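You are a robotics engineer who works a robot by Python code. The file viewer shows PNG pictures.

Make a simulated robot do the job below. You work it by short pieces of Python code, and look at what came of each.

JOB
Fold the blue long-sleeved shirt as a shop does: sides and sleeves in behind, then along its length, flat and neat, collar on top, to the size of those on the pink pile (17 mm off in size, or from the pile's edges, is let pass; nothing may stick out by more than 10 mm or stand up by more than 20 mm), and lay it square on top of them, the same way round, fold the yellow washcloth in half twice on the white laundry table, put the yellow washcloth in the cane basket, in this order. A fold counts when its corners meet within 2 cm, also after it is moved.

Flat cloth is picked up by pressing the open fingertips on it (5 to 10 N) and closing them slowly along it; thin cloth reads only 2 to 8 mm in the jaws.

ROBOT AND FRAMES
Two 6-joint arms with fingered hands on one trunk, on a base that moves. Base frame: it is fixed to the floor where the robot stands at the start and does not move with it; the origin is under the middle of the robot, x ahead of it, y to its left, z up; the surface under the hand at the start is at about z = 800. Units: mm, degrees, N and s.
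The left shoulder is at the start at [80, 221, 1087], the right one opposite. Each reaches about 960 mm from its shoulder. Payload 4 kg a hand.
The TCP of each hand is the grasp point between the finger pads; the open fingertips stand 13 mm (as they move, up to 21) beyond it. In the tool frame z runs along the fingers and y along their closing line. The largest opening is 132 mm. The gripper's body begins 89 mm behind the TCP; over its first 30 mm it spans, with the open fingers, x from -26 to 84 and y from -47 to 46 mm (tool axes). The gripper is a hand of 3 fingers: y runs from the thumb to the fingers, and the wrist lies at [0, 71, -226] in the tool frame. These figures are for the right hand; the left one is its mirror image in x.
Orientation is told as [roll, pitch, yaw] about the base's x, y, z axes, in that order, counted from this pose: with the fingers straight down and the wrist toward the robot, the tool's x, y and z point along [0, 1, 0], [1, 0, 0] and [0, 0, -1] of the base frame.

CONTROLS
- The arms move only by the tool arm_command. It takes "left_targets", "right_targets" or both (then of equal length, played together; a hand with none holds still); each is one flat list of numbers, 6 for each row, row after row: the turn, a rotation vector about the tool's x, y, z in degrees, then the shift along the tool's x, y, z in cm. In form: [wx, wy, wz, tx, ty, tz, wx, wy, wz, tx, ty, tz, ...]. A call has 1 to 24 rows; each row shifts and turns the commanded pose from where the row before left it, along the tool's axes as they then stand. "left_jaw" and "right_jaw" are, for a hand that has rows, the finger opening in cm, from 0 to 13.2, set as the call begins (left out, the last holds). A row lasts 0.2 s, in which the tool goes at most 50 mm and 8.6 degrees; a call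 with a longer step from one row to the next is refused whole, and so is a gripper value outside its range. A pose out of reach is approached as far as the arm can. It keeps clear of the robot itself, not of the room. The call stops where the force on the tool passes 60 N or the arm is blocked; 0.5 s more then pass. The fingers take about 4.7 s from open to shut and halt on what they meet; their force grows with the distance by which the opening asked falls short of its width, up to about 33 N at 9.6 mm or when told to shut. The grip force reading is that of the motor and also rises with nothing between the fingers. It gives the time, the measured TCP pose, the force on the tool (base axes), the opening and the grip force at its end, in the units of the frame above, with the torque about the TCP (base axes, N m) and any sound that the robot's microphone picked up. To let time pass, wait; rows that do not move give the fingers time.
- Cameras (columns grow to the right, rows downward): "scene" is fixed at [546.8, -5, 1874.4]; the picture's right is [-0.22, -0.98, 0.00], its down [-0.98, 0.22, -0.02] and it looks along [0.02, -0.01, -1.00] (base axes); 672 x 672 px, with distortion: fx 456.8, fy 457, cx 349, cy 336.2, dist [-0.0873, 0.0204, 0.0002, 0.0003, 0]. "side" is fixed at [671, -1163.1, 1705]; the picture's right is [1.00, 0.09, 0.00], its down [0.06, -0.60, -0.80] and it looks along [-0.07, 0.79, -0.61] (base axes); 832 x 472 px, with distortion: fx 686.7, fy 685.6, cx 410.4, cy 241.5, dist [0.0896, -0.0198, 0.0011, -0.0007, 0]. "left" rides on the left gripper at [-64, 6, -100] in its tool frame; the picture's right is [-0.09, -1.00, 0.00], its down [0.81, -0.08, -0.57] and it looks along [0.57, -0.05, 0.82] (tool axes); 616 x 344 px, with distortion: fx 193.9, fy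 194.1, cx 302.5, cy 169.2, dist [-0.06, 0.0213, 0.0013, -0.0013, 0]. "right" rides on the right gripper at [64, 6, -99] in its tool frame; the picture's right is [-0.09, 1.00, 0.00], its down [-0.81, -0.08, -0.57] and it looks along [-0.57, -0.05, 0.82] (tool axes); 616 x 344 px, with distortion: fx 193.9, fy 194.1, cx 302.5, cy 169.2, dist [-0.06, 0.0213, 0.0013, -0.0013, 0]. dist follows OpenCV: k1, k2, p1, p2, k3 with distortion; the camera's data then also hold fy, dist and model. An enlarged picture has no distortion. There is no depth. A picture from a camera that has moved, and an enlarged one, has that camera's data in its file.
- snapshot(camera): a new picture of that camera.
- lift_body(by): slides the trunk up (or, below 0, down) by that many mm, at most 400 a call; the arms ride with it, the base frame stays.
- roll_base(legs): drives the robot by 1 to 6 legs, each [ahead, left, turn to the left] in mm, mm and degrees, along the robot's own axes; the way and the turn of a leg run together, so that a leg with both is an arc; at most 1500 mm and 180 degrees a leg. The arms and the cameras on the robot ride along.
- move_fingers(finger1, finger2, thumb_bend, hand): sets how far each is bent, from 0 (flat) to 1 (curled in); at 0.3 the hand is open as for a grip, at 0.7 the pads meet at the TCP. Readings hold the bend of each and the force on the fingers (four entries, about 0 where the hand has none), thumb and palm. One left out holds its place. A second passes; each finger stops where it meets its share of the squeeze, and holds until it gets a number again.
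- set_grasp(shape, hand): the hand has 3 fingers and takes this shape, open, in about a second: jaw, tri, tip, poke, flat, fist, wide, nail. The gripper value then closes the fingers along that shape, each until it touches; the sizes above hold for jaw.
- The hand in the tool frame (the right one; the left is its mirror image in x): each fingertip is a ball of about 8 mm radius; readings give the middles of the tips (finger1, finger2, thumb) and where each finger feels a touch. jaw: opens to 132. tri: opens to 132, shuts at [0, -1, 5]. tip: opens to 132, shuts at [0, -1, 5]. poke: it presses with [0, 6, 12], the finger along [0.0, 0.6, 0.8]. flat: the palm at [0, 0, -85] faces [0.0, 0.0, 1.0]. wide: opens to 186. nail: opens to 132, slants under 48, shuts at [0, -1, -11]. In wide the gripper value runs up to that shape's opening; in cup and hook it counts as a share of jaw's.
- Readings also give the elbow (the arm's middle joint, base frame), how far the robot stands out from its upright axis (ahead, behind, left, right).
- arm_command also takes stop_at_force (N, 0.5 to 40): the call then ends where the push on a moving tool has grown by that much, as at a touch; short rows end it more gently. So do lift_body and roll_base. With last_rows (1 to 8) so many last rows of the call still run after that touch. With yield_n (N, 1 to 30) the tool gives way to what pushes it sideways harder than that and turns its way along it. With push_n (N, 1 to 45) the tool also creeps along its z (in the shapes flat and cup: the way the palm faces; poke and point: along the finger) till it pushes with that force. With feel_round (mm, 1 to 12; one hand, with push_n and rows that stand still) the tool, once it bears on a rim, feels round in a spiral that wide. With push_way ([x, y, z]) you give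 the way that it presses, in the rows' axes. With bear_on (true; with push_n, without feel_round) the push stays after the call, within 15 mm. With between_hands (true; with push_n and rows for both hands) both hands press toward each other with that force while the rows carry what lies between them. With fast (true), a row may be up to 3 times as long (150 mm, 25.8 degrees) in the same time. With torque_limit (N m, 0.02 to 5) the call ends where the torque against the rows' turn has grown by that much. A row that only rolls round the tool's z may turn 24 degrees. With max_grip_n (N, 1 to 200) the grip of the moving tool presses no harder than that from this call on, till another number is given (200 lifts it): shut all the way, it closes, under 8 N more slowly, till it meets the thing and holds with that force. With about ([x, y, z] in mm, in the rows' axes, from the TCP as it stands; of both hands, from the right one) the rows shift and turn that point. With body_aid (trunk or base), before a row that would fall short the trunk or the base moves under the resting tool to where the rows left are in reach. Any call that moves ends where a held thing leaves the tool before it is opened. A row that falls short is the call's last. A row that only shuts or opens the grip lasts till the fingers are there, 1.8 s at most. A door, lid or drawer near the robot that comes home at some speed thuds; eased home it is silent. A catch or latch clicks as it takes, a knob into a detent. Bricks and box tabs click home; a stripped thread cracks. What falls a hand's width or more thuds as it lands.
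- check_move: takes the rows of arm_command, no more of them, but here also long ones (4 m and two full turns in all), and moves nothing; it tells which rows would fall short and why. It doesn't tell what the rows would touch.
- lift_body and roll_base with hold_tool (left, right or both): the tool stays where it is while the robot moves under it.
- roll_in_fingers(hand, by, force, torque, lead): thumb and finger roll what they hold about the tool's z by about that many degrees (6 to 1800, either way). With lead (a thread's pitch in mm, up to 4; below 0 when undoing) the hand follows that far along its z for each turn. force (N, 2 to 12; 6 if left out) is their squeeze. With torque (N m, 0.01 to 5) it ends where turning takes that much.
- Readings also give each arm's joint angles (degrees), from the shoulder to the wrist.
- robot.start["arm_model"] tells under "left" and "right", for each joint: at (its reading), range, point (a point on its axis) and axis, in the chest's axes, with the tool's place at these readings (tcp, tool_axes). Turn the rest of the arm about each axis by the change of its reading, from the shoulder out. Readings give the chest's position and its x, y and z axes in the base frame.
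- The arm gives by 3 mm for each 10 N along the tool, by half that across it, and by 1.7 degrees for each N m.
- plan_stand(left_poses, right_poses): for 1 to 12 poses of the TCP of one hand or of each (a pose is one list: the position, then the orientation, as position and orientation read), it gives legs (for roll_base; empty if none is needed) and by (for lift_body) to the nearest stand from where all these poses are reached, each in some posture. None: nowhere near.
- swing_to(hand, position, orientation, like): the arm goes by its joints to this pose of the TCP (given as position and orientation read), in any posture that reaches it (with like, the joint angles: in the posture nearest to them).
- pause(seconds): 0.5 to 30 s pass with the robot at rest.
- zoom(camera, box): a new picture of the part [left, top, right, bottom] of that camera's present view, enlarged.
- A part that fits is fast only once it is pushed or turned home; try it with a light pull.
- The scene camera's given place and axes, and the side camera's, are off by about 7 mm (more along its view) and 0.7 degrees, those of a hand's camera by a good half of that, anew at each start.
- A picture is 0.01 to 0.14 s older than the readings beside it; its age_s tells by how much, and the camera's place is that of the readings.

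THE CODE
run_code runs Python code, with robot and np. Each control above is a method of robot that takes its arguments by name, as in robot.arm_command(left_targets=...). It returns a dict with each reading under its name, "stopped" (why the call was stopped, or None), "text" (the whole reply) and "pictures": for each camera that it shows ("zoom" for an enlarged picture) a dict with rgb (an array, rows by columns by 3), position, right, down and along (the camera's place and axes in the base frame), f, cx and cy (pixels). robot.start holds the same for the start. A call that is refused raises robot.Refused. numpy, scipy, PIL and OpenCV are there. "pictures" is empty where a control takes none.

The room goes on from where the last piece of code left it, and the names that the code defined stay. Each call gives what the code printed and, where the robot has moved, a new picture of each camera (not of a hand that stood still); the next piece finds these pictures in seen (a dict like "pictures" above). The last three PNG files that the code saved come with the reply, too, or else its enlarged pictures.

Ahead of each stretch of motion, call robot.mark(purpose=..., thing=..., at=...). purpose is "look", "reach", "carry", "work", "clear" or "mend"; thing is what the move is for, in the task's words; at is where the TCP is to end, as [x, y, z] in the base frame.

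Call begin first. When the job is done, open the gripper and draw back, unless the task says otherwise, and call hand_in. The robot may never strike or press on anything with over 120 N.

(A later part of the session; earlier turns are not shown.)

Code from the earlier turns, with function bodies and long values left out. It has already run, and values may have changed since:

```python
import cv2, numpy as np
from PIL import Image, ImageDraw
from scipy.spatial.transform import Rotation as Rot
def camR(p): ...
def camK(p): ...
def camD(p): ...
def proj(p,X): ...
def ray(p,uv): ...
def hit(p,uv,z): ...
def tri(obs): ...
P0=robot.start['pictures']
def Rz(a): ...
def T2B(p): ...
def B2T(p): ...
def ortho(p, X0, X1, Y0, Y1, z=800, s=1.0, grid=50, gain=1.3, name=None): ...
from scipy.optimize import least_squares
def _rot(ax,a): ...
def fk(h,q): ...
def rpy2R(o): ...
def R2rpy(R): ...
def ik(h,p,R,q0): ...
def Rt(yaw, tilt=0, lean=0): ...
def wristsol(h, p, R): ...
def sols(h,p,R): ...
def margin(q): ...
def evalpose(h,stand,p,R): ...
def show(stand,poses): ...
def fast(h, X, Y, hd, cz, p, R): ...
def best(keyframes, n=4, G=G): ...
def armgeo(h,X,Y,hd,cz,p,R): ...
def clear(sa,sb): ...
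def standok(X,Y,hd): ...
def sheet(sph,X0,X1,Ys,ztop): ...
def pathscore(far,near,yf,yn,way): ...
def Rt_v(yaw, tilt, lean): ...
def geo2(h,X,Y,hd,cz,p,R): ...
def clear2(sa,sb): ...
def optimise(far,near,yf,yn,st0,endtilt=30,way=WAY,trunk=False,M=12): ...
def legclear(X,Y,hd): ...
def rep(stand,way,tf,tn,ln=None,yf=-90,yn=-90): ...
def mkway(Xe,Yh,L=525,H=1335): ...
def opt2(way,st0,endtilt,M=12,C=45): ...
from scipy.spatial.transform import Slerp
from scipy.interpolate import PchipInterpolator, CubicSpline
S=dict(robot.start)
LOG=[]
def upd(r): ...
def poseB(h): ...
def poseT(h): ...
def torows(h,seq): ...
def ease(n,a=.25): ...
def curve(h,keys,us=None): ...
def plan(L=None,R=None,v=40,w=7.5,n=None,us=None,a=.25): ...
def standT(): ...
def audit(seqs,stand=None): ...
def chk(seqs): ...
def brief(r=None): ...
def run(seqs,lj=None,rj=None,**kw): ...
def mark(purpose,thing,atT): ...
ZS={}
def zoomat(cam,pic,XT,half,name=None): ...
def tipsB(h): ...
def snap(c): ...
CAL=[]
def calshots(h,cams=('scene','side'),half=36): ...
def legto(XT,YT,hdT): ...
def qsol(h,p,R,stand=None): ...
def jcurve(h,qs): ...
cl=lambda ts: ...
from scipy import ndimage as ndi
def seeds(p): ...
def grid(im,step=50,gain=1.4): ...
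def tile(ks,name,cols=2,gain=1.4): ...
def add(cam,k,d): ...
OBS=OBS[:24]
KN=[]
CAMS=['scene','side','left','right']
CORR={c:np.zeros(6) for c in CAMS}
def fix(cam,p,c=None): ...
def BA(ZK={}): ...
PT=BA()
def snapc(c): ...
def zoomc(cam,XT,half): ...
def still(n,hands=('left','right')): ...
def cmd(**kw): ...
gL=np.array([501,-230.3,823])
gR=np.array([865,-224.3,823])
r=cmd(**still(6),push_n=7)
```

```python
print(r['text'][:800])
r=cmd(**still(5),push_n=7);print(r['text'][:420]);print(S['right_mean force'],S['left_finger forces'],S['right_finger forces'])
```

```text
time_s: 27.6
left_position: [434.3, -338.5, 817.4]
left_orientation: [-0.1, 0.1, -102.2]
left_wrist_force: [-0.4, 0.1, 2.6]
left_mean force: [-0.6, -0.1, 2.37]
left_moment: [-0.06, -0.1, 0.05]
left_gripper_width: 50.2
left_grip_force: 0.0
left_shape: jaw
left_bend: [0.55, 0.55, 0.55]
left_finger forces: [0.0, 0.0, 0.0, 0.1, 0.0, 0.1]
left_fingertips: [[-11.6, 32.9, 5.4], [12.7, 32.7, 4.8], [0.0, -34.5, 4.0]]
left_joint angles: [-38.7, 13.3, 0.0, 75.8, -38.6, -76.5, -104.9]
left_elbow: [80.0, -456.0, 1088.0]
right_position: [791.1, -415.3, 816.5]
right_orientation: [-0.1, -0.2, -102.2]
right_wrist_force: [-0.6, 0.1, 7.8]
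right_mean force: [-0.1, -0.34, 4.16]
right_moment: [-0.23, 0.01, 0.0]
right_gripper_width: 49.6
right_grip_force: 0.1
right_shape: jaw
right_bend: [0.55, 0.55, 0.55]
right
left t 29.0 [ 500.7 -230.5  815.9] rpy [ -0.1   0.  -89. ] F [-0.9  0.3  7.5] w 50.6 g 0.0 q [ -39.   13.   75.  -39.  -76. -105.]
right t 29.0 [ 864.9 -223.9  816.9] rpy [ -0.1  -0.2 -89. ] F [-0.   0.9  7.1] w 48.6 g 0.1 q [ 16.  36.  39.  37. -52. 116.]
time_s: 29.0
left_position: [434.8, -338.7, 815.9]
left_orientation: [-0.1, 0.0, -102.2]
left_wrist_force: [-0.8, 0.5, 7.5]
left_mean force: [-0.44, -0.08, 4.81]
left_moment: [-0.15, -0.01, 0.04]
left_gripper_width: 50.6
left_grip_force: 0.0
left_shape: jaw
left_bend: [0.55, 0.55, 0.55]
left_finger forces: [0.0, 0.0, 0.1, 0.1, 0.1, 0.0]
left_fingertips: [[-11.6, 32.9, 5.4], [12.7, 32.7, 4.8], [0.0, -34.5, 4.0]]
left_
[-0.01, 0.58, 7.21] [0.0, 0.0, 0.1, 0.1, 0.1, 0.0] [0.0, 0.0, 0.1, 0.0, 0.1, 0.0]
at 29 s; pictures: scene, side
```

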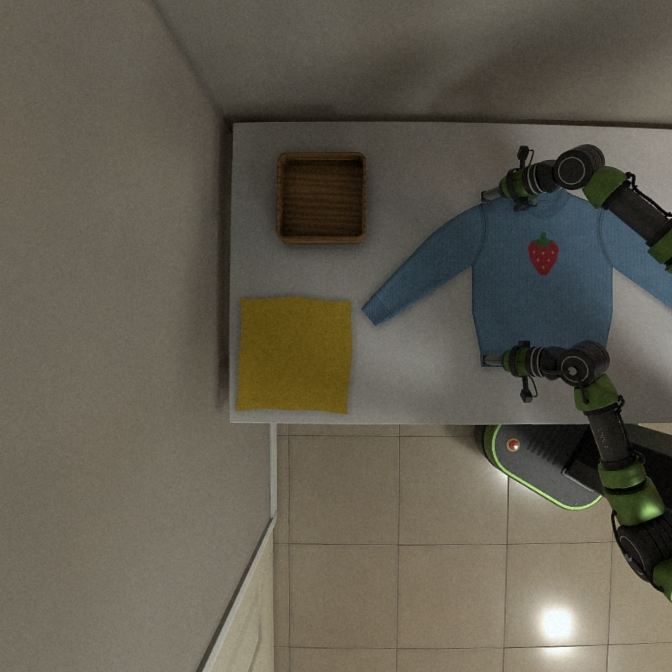

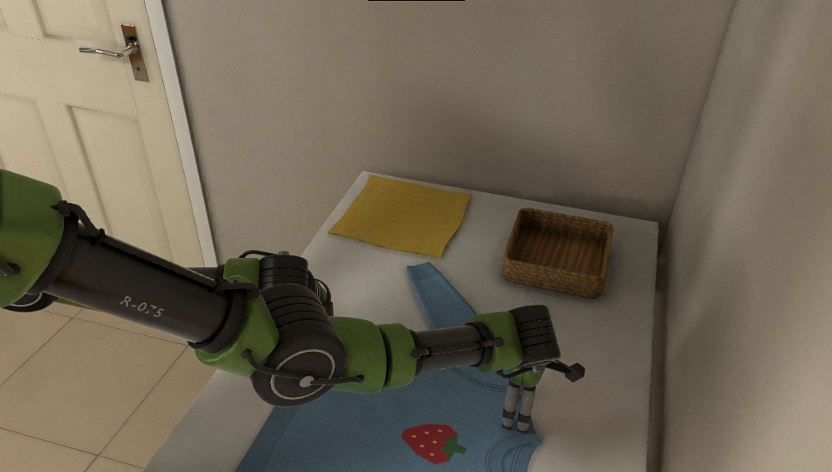

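```python
mark('work','blue shirt',poseT('left')[0])
r=cmd(**still(11),push_n=8,left_jaw=0,right_jaw=0)
for h in('left','right'): print(S[h+'_fingertips'],S[h+'_finger forces'])
def handz(name='h.png',box=[190,70,420,198],gain=1.5):
    tile([robot.zoom(camera=h,box=box)['pictures']['zoom'] for h in('left','right')],name,2,gain)
handz()
```

```text
left t 34.2 [ 501.  -230.6  815.5] rpy [ -0.1   0.2 -89. ] F [-0.3 -0.9  8. ] w 0.0 g 33.0 q [ -39.   14.   75.  -39.  -76. -105.]
right t 34.2 [ 864.6 -224.   817. ] rpy [ -0.2   0.  -89. ] F [-0.5 -0.7  7.5] w 0.0 g 33.2 q [ 16.  37.  39.  37. -52. 116.]
[[-11.7, 5.5, 5.4], [12.1, 7.6, 5.2], [-0.2, -6.4, 2.9]] [0.0, 0.1, 0.1, 0.0, 0.0, 0.1]
[[12.2, 10.8, 5.1], [-12.5, 12.2, 6.9], [0.2, -6.1, 5.1]] [0.0, 0.0, 0.1, 0.0, 0.0, 0.1]
h.png cell 616 346
at 34 s; pictures: scene, right, left, side, h.png
```

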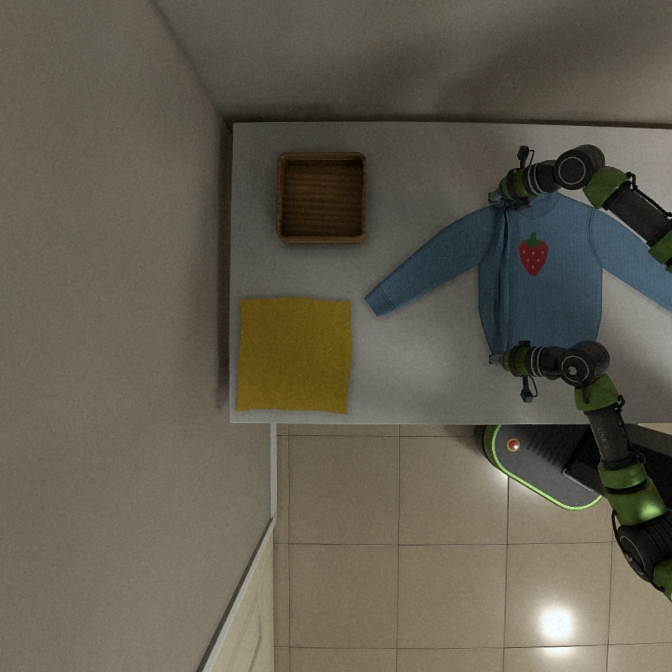

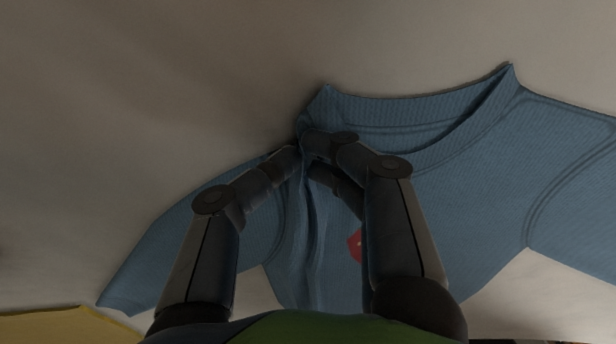

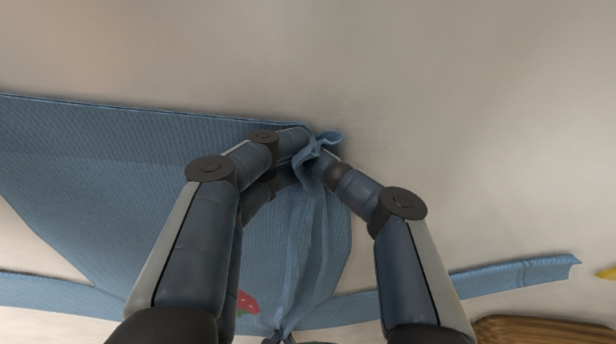

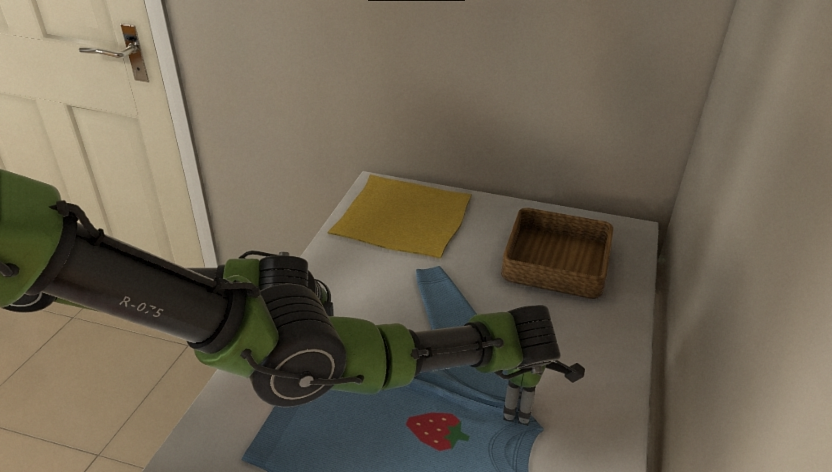

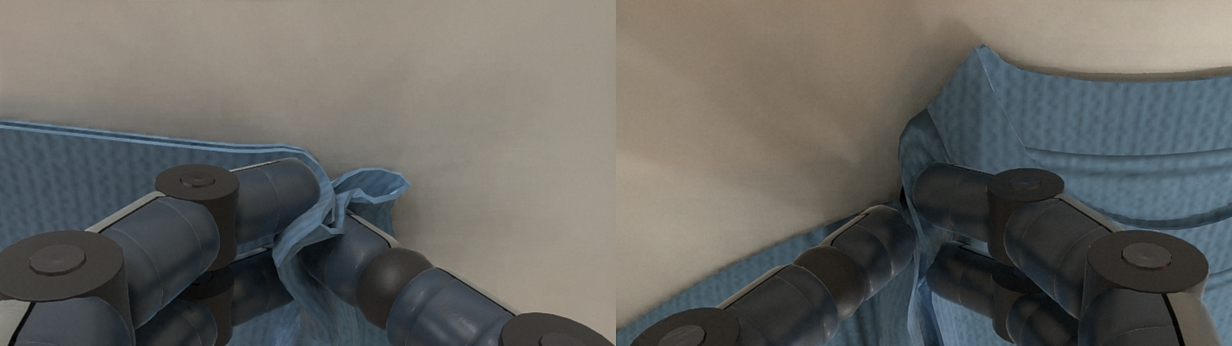

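```python
mark('work','blue shirt',poseT('left')[0]+[0,0,98])
r=upd(robot.lift_body(by=98));brief(r);print(standT())
handz()
```

```text
left t 36.1 [ 501.1 -230.4  910.8] rpy [ -0.2   0.1 -89. ] F [0.5 0.1 1.6] w 0.0 g 33.0 q [ -39.   13.   75.  -39.  -76. -104.]
right t 36.1 [ 864.9 -224.1  910.7] rpy [ -0.3   0.  -89. ] F [-0.5 -0.   0.3] w 0.0 g 33.5 q [ 16.  36.  39.  37. -52. 115.]
(np.float64(220.92064481590796), np.float64(-646.7401631985781), np.float64(59.666723817147684), np.float64(1541.9))
h.png cell 616 346
at 36 s; pictures: scene, right, left, side, h.png
```

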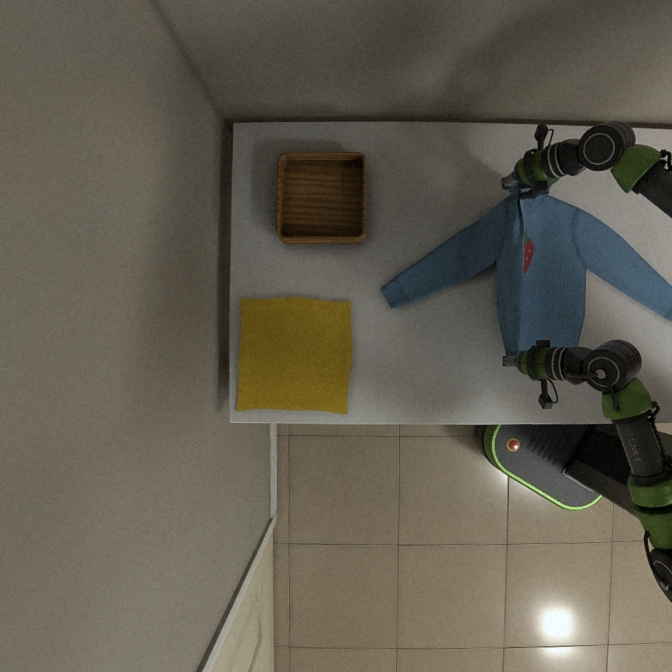

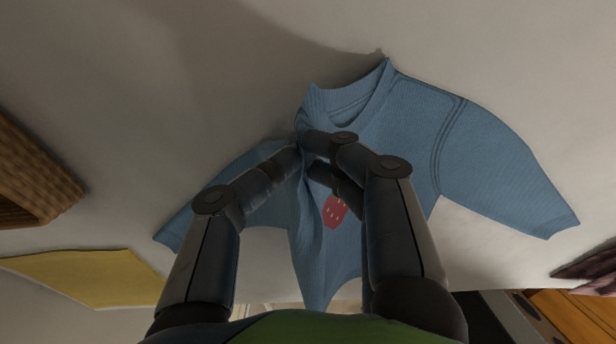

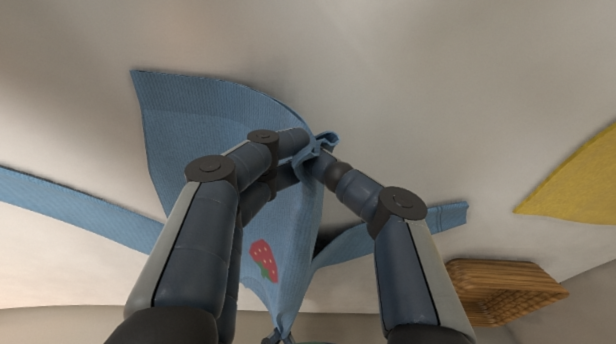

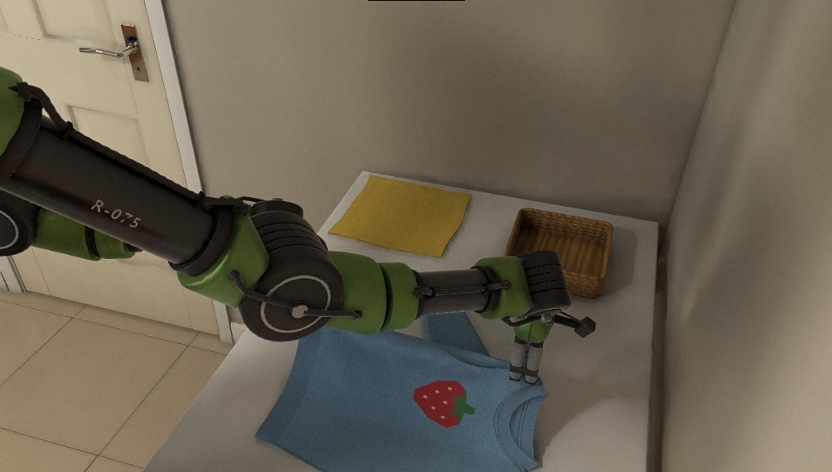

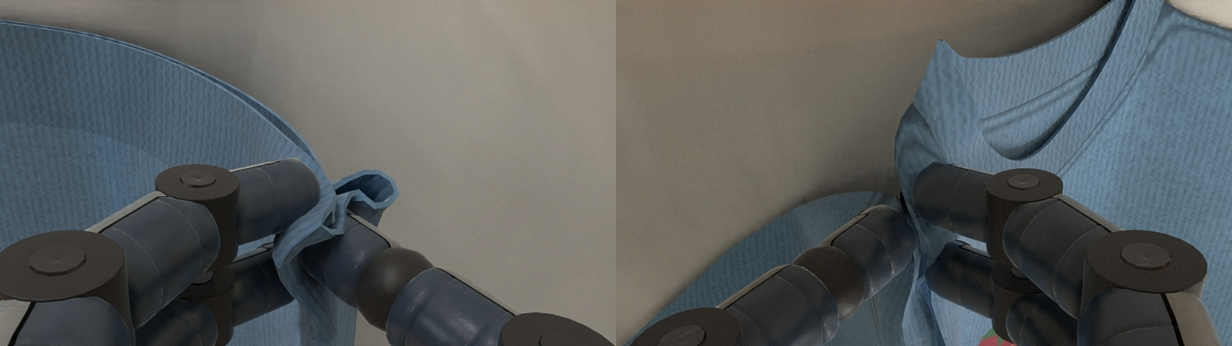

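```python
Xe=430;D=366
sq=plan(L=[((478,-150,1060),Rt(-89.5,-3)),((Xe,12,1335),Rt(-90,-8))],R=[((478+365,-146,1060),Rt(-89.5,-3)),((Xe+D,12,1335),Rt(-90,-8))],n=24,a=.35)
audit(sq)
mark('work','blue shirt',(Xe,12,1335))
r=run(sq)
handz()
```

```text
rows 24 left m13(wrist@23) right m9(reach@0) clr 155
left t 42.1 [ 427.4   12.4 1335. ] rpy [ -0.    8.  -89.6] F [ 0.6 -0.2  1. ] w 0.0 g 33.1 q [ -13.   44.  100.  -32. -103. -155.]
right t 42.1 [ 794.3   11.4 1336.6] rpy [  0.    8.1 -89.7] F [-0.5 -0.7 -0.7] w 0.0 g 33.3 q [ -0.  69.  47.  23. -73. 152.]
h.png cell 616 346
at 42 s; pictures: scene, right, left, side, h.png
```

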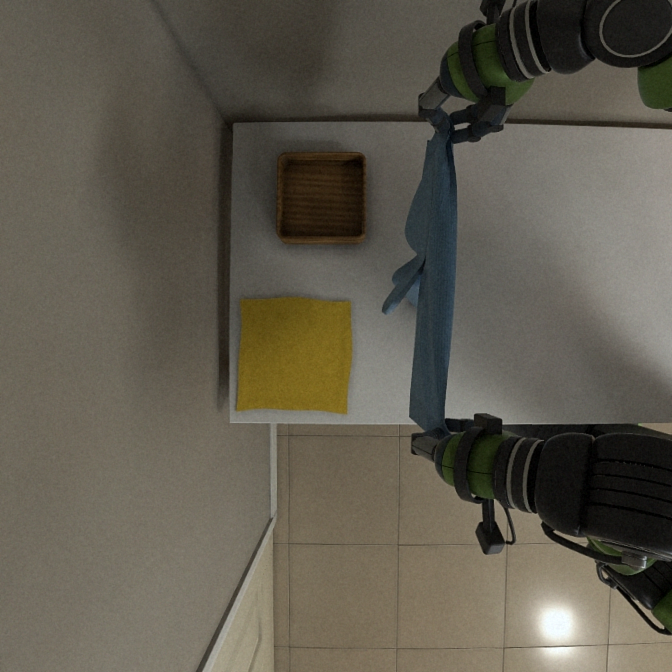

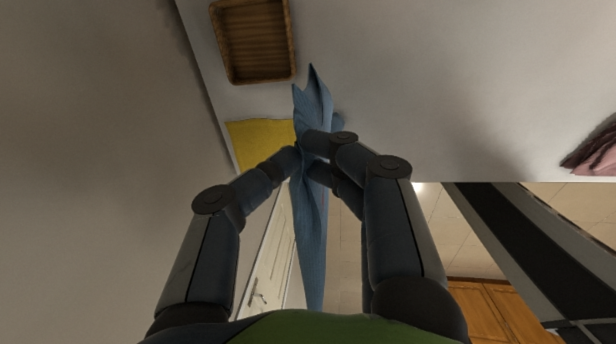

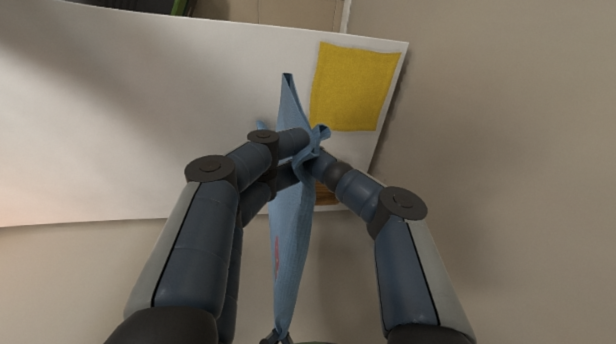

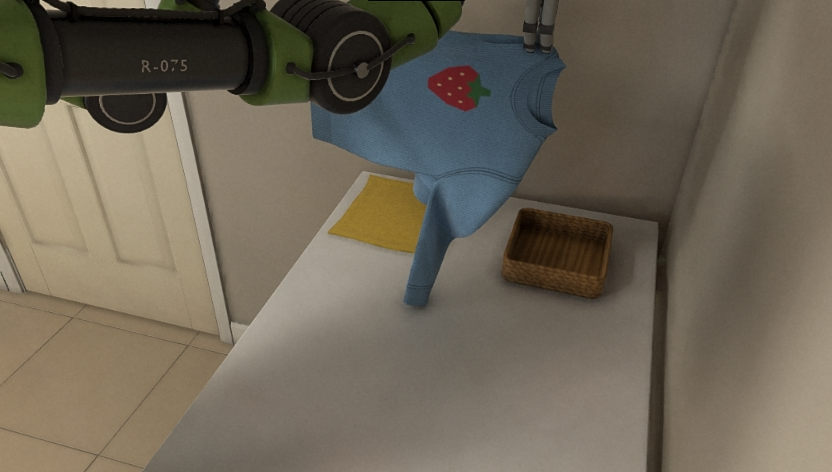

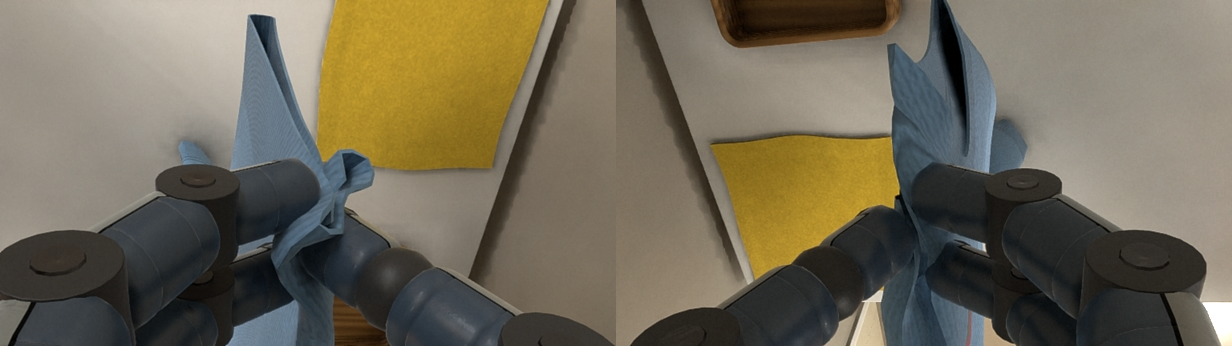

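```python
zs=fix('side',robot.zoom(camera='side',box=[290,20,620,330])['pictures']['zoom'])
zc=fix('scene',robot.zoom(camera='scene',box=[350,190,490,330])['pictures']['zoom'])
tile([zs,zc],'a.png',2,1.6)
sd=snapc('side');sc=snapc('scene');l=snapc('left');rr=snapc('right')
print(B2T(tri([(sd,(417,306)),(l,(260,123))])[0]),tri([(sd,(417,306)),(l,(260,123))])[1])
print(B2T(hit(sd,[(404,303),(425,306)],800)),B2T(hit(l,[(259,122)],800)),B2T(hit(rr,[(338,112),(344,120)],800)))
print('pile corrected')
a,b=fix('right',ZS['pile0']),fix('right',ZS['pile1'])
for nm,u,v in[('collarL',(155,154),(178,112)),('collarR',(131,230),(159,203)),('hemL',(166,106),(189,52)),('hemR',(121,251),(146,233)),('hemL0',(185,60),(208,14)),('stem',(292,232),(304,190)),('seed2',(388,229),(396,186)),('tablecorner',(43,254),(73,264))]:
    X,e=tri([(a,u),(b,v)]);print(nm,B2T(X),np.round(e,1))
```

```text
a.png cell 832 672
[623.9 -34.5 803.8] [np.float64(4.768928552043232), np.float64(4.768928552043353)]
[[599.2 -26.8 800. ]
 [640.7 -21.3 800. ]] [[617.6 -40.4 800. ]] [[641.3 -23.  800. ]
 [612.7 -43.3 800. ]]
pile corrected
collarL [ 416.  -851.3  828.1] [0.7 0.7]
collarR [ 412.8 -942.4  834.8] [1.9 1.9]
hemL [ 415.  -791.   828.8] [1.2 1.2]
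hemR [ 409.  -980.7  832. ] [0.5 0.5]
hemL0 [ 426.1 -773.1  807.2] [1.7 1.7]
stem [ 515.7 -895.1  852.4] [0.4 0.4]
seed2 [ 580.9 -882.7  852.7] [1.7 1.7]
tablecorner [  358.1 -1064.    799.9] [1.4 1.4]
at 43 s; pictures: a.png
```

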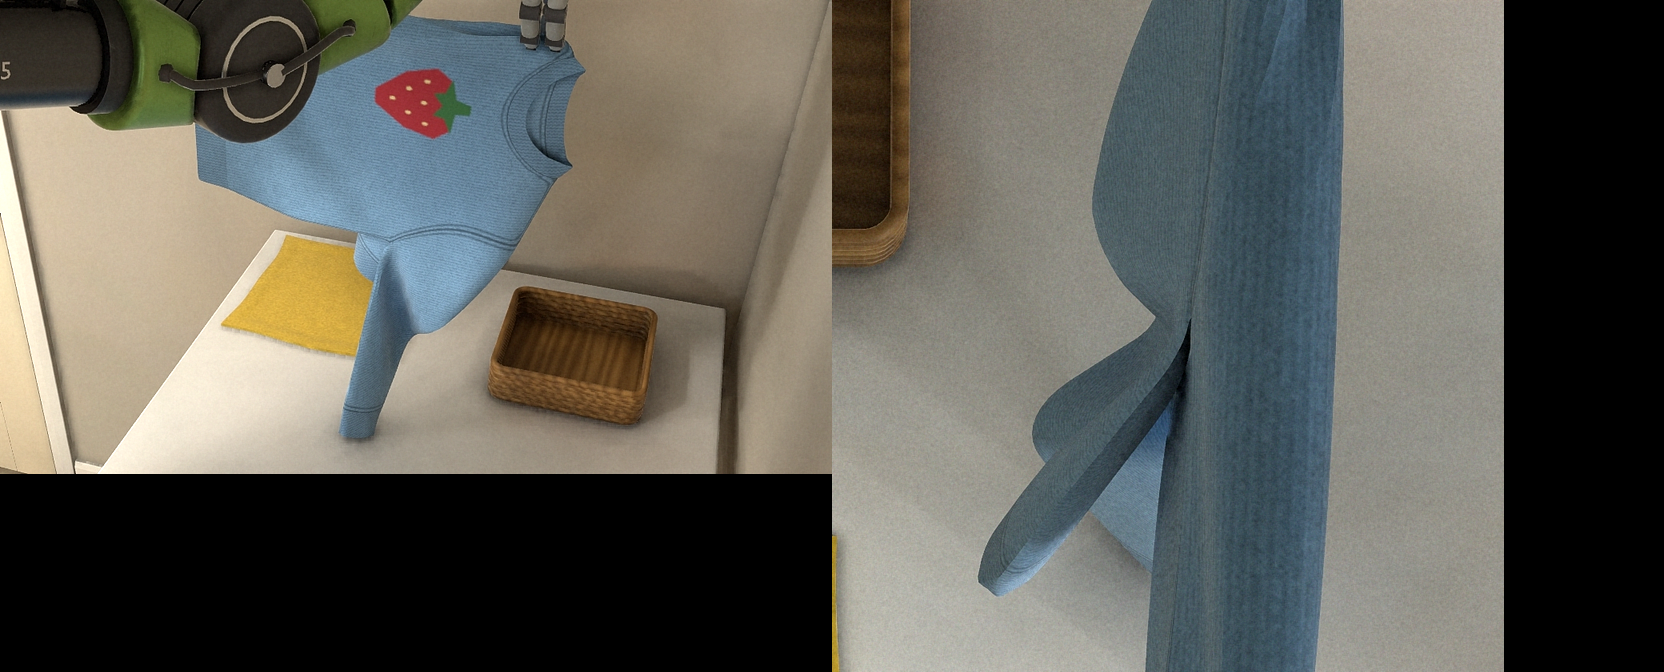

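```python
def laykeys(X,Ye,tilt,lean=0):
    ks=[(-45,1330,8),(-110,1255,10),(-190,1140,12),(Ye+265,1060,13),(Ye+160,950,17),(Ye+80,868,.5*(tilt+17)),(Ye+30,830,tilt-2),(Ye,823,tilt)]
    return [((X,y,z),Rt(-90,-t,lean*min(1,max(0,(1140-z)/250)))) for y,z,t in ks]
for Ye in(-515,-535,-550):
    for tl in(30,42):
        for ln in(0,-8,8):
            sq=plan(L=laykeys(Xe,Ye,tl,ln),R=laykeys(Xe+D,Ye,tl),n=40);print(Ye,tl,ln,end=' ');audit(sq)
```

```text
Traceback (most recent call last):
  File "code30", line 8, in <module>
    sq=plan(L=laykeys(Xe,Ye,tl,ln),R=laykeys(Xe+D,Ye,tl),n=40);print(Ye,tl,ln,end=' ');audit(sq)
  File "code14", line 29, in plan
    seqs={h:c(ease(m,a)) for h,c in cs.items()};rows={h:np.array(torows(h,s)).reshape(-1,6) for h,s in seqs.items()}
            ~^^^^^^^^^^^
  File "code14", line 25, in <lambda>
    return lambda t:list(zip(f(t),sl(np.clip(t,0,1)).as_matrix()))
                                  ~~^^^^^^^^^^^^^^^^
ValueError: Interpolation times must be within the range [0.0, 0.9999999999999999], both inclusive.
at 43 s; pictures: none, as the robot has not moved
```

```python
def curve(h,keys,us=None):
    p,R=poseT(h);Ps=np.array([p]+[k[0] for k in keys],float);Rs=[R]
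    for k in keys: Rs.append(Rs[-1] if k[1] is None else k[1])
    Rs=Rot.from_matrix(np.array(Rs))
    d=np.maximum(np.linalg.norm(np.diff(Ps,axis=0),axis=1),4*np.degrees((Rs[:-1].inv()*Rs[1:]).magnitude()))+1e-3
    u=np.r_[0,np.cumsum(d)]/d.sum() if us is None else np.r_[0,us]
    u[-1]=1.;f=PchipInterpolator(u,Ps);sl=Slerp(u,Rs)
    g=lambda t:list(zip(f(t),sl(np.clip(t,0,1)).as_matrix()));g.u=u[1:];return g
def both(L,R):
    a=curve('left',L);return dict(L=a,R=curve('right',R,a.u))
for Ye in(-515,-535,-550):
    for tl in(30,42):
        for ln in(0,-8,8):
            sq=plan(**both(laykeys(Xe,Ye,tl,ln),laykeys(Xe+D,Ye,tl)),n=40);print(Ye,tl,ln,end=' ');audit(sq)
```

```text
-515 30 0 rows 40 left m7(wrist@7) right m16(reach@0) clr 54
-515 30 -8 rows 40 left m1(reach@39) right m16(reach@0) clr 45
-515 30 8 rows 40 left m7(wrist@7) right m16(reach@0) clr 68
-515 42 0 rows 40 left m-11(reach@39) right m15(reach@39) clr 53
-515 42 -8 rows 40 left m-19(reach@39) right m15(reach@39) clr 45
-515 42 8 rows 40 left m-4(reach@39) right m15(reach@39) clr 67
-535 30 0 rows 40 left m6(reach@39) right m16(reach@0) clr 41
-535 30 -8 rows 40 left m-2(reach@39) right m16(reach@0) clr 35
-535 30 8 rows 40 left m7(wrist@7) right m16(reach@0) clr 55
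-535 42 0 rows 40 left m-15(reach@39) right m14(reach@39) clr 40
-535 42 -8 rows 40 left m-23(reach@39) right m14(reach@39) clr 35
-535 42 8 rows 40 left m-8(reach@39) right m14(reach@39) clr 54
-550 30 0 rows 40 left m4(reach@39) right m16(reach@0) clr 30
-550 30 -8 rows 40 left m-5(reach@39) right m16(reach@0) clr 25
-550 30 8 rows 40 left m7(wrist@7) right m16(reach@0) clr 44
-550 42 0 rows 40 left m-17(reach@39) right m13(reach@39) clr 30
-550 42 -8 rows 40 left m-25(reach@39) right m13(reach@39) clr 25
-550 42 8 rows 40 left m-11(reach@39) right m13(reach@39) clr 43
at 43 s; pictures: none, as the robot has not moved
```

```python
Ye=-530
KL=laykeys(Xe,Ye,31,4);KR=laykeys(Xe+D,Ye,33)
sq=plan(**both(KL[:4],KR[:4]),n=20,a=.3);audit(sq)
mark('work','blue shirt',(Xe,Ye,823))
r=run(sq)
```

```text
rows 20 left m8(wrist@5) right m16(reach@0) clr 157
left t 47.7 [ 430.3 -266.6 1060.4] rpy [  1.4  12.8 -90.3] F [-0.2 -0.1  2.3] w 0.0 g 33.4 q [ -47.   -0.  114.  -50.  -93. -115.]
right t 47.7 [ 794.7 -265.9 1059.8] rpy [ -0.2  12.8 -90.1] F [-0.6 -0.4 -0.5] w 0.0 g 32.2 q [ 18.  14.  96.  39. -73. 132.]
at 48 s; pictures: scene, right, left, side
```

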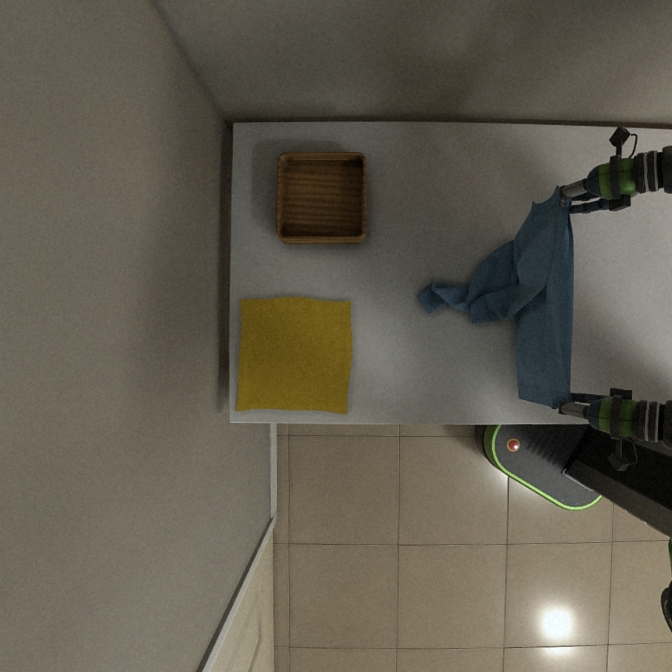

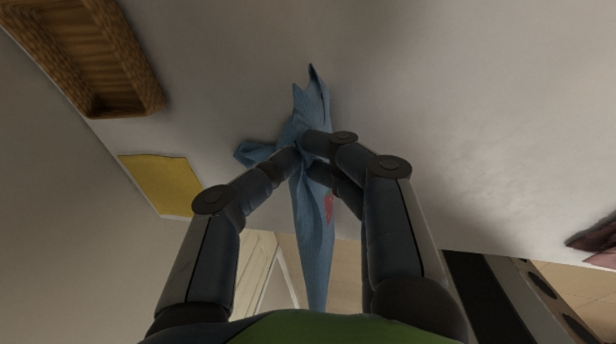

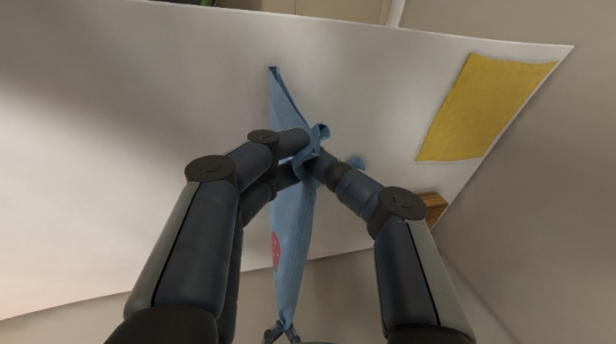

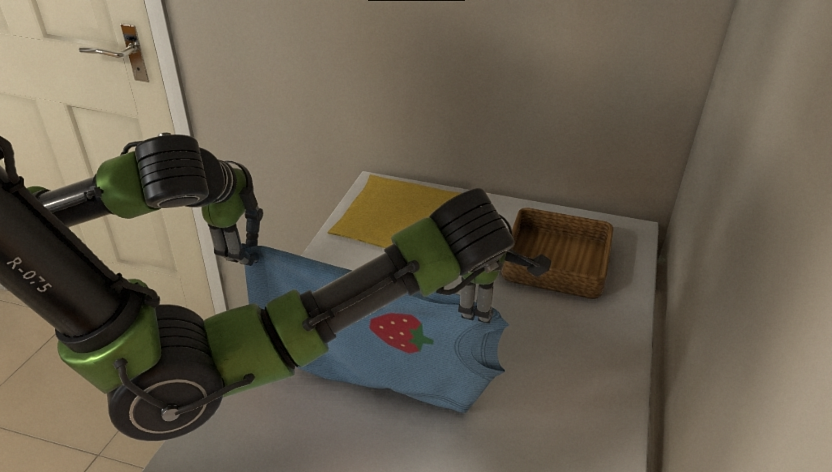

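```python
zs=fix('side',robot.zoom(camera='side',box=[260,240,560,430])['pictures']['zoom'])
zc=fix('scene',robot.zoom(camera='scene',box=[395,180,615,420])['pictures']['zoom'])
tile([zc,zs],'a.png',2,1.8)
l=snapc('left');sc=snapc('scene');sd=snapc('side');rr=snapc('right')
print('hem corner',B2T(tri([(sc,(519,398)),(l,(271,67))])[0]))
print('shoulder',B2T(hit(sd,[(463,412)],802)))
```

```text
a.png cell 832 672
hem corner [ 413.9 -262.2  825.5]
shoulder [[ 778.1 -247.5  802. ]]
at 48 s; pictures: a.png
```

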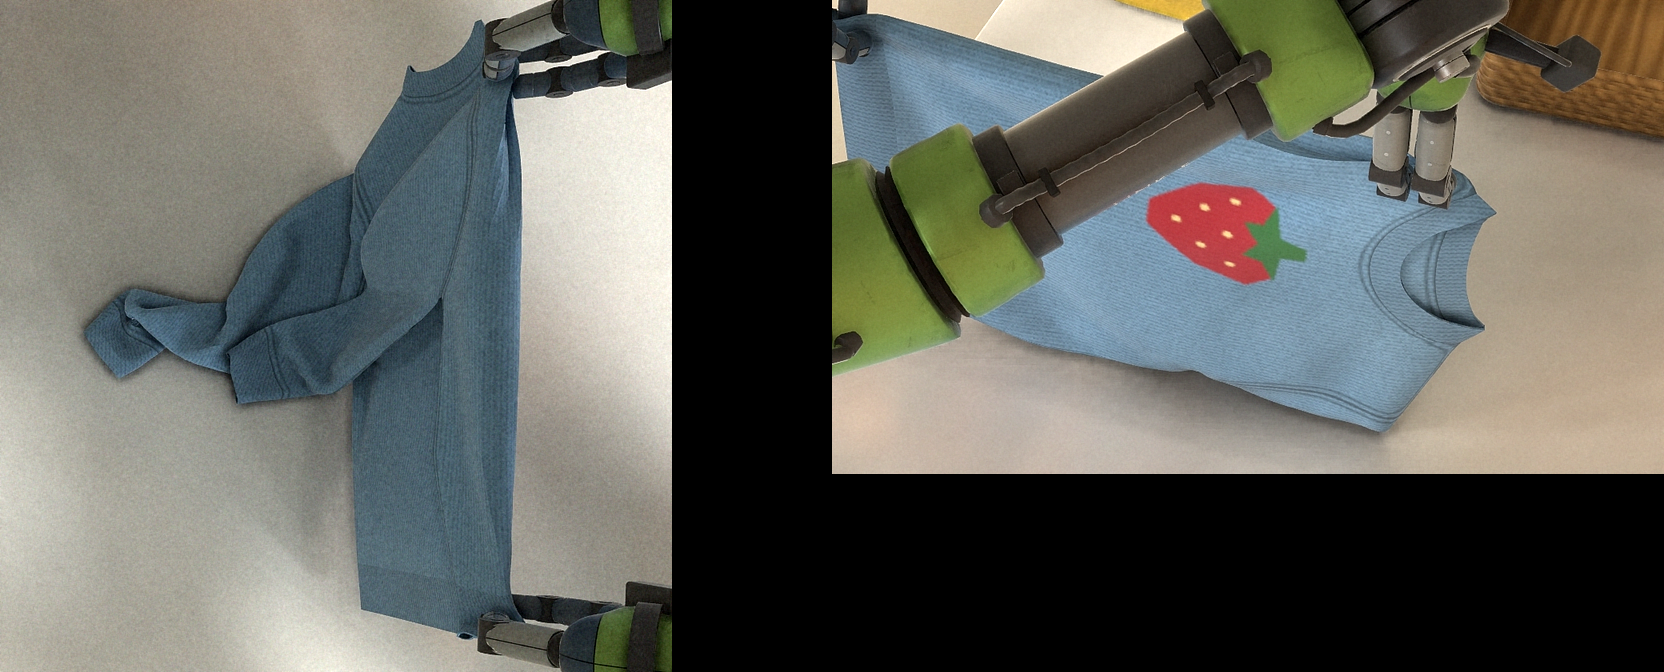

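```python
def ks(X,tilt,lean): return [((X,y,z),Rt(-90,-t,lean*f)) for y,z,t,f in[(-312,1040,14,.4),(-385,955,18,.7),(-450,878,24,1),(-495,833,tilt-2,1),(-530,823,tilt,1)]]
sq=plan(**both(ks(Xe,31,4),ks(Xe+D,33,0)),n=22,a=.25);audit(sq)
r=run(sq)
handz()
ortho(snapc('scene'),350,900,-660,50,z=803,s=1.6,gain=1.7,name='o.png');
```

```text
rows 22 left m10(reach@21) right m28(reach@21) clr 43
left t 53.5 [ 430.6 -528.8  821.9] rpy [  3.7  31.2 -89.9] F [-0.1  0.1  2.7] w 0.0 g 32.7 q [ -94.   19.   38.  -56. -103.  -44.]
right t 53.5 [ 796.9 -529.5  822.7] rpy [  0.1  32.9 -90.2] F [-0.4 -1.2 -0.4] w 0.0 g 33.1 q [ 63.   4.  58.  74. -84.  62.]
h.png cell 616 346
at 54 s; pictures: scene, right, left, side, h.png, o.png
```

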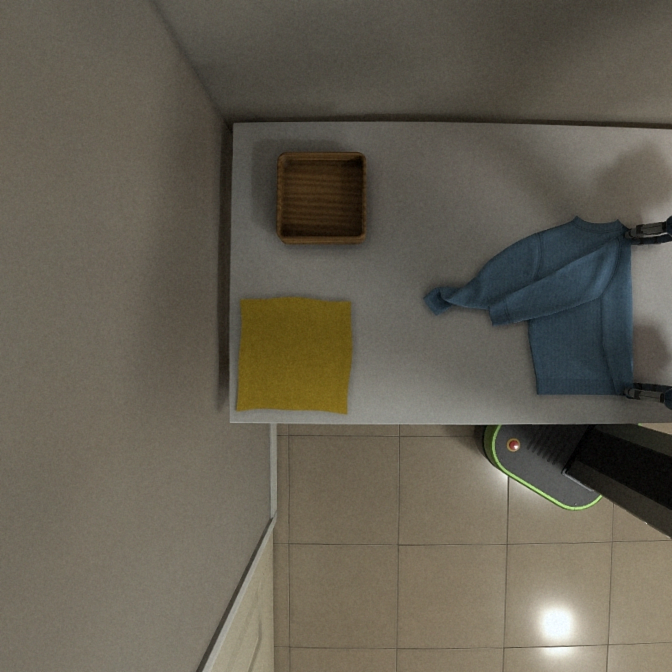

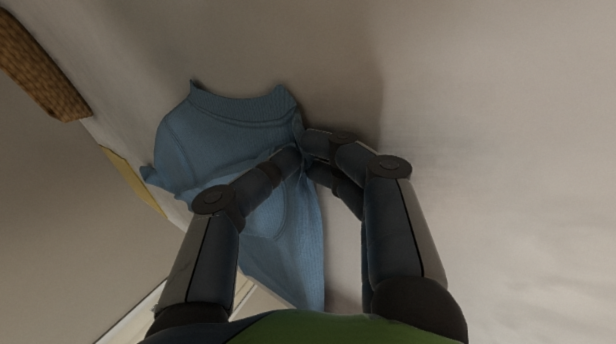

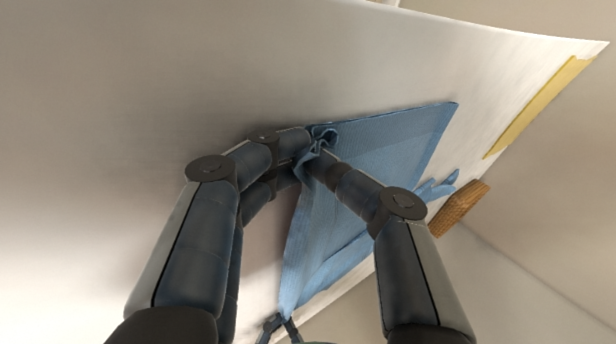

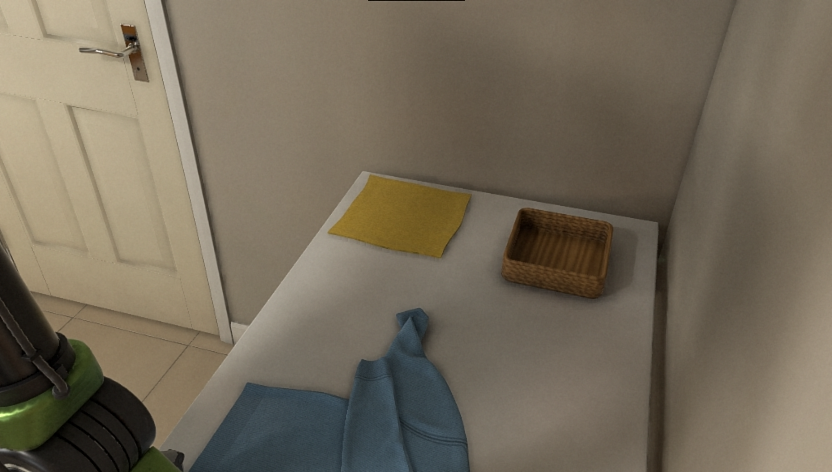

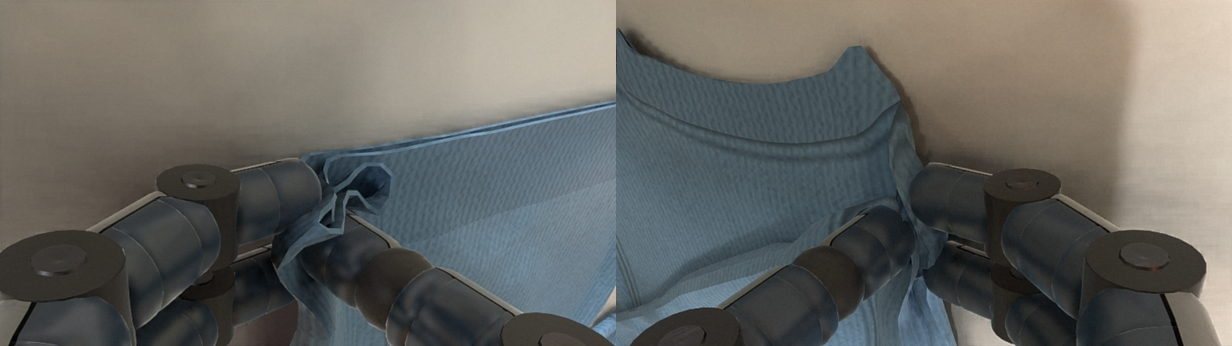

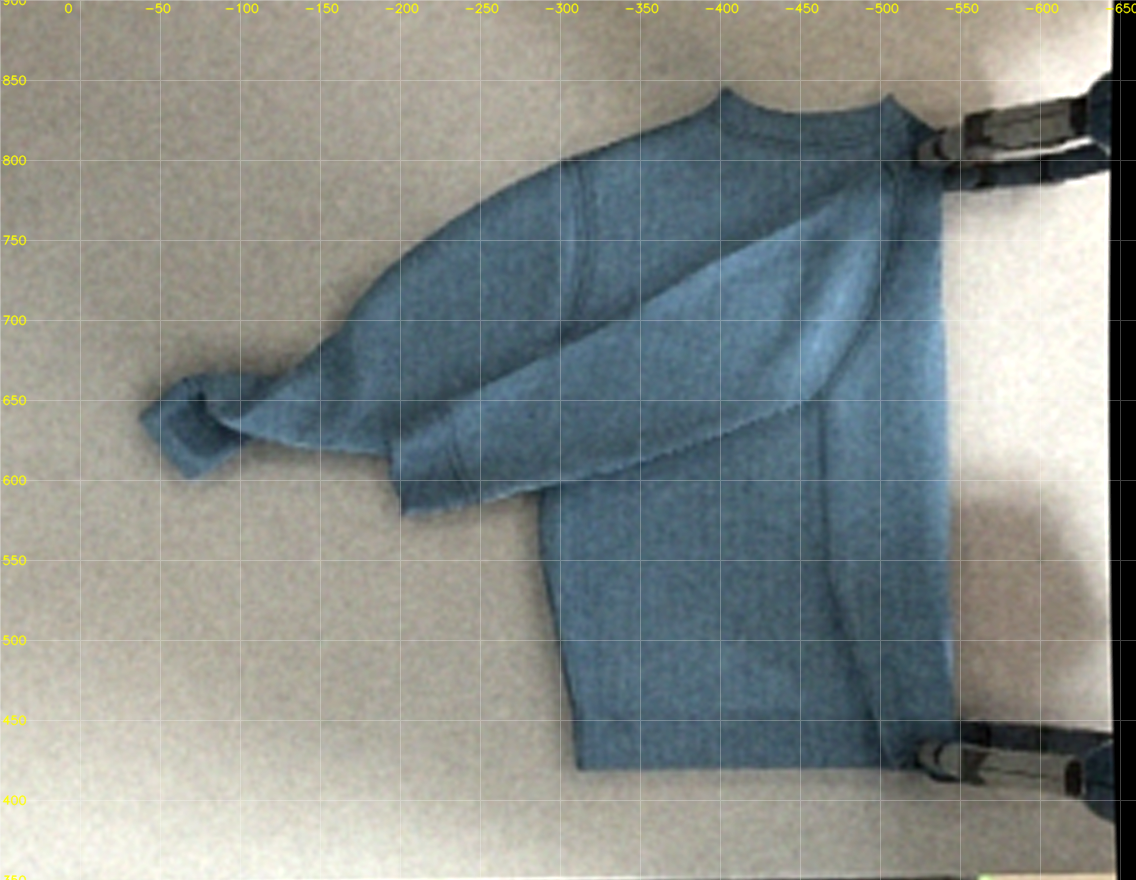

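```python
def rel(h,d,R=None):
    p,Q=poseT(h);return (p+np.array(d,float),Q if R is None else R)
def relseq(h):
    return [rel(h,d) for d in[(0,-1,1.5),(0,-2,3.5),(0,-3.5,5.5),(0,-6,8),(0,-10,11),(0,-17,17),(0,-24,27),(0,-28,39),(0,-29,48),(0,-29,52)]]
sq={h:relseq(h) for h in('left','right')};audit(sq)
mark('clear','blue shirt',sq['left'][-1][0])
r=run(sq,lj=36,rj=36)
handz(box=[120,30,520,254])
def sceneo(X0=380,X1=880,Y0=-620,Y1=0,z=805,s=1.8,name='o.png',gain=1.7):
    c=((X0+X1)/2,(Y0+Y1)/2,z);p=zoomc('scene',c,max(X1-X0,Y1-Y0)*.225+4);return ortho(p,X0,X1,Y0,Y1,z=z,s=s,gain=gain,name=name)
sceneo();
```

```text
rows 10 left m3(wrist@9) right m24(wrist@9) clr 53
left t 56.1 [ 430.3 -557.4  874.2] rpy [  3.8  31.2 -89.9] F [-1.1 -0.9  2.5] w 36.5 g 0.0 q [ -97.   15.   54.  -58. -113.  -53.]
right t 56.1 [ 796.5 -559.   875.2] rpy [  0.1  32.9 -90.2] F [ 0.1 -1.9 -1.6] w 37.8 g 0.1 q [ 68.  -0.  73.  71. -92.  71.]
h.png cell 616 346
at 56 s; pictures: scene, right, left, side, h.png, o.png
```

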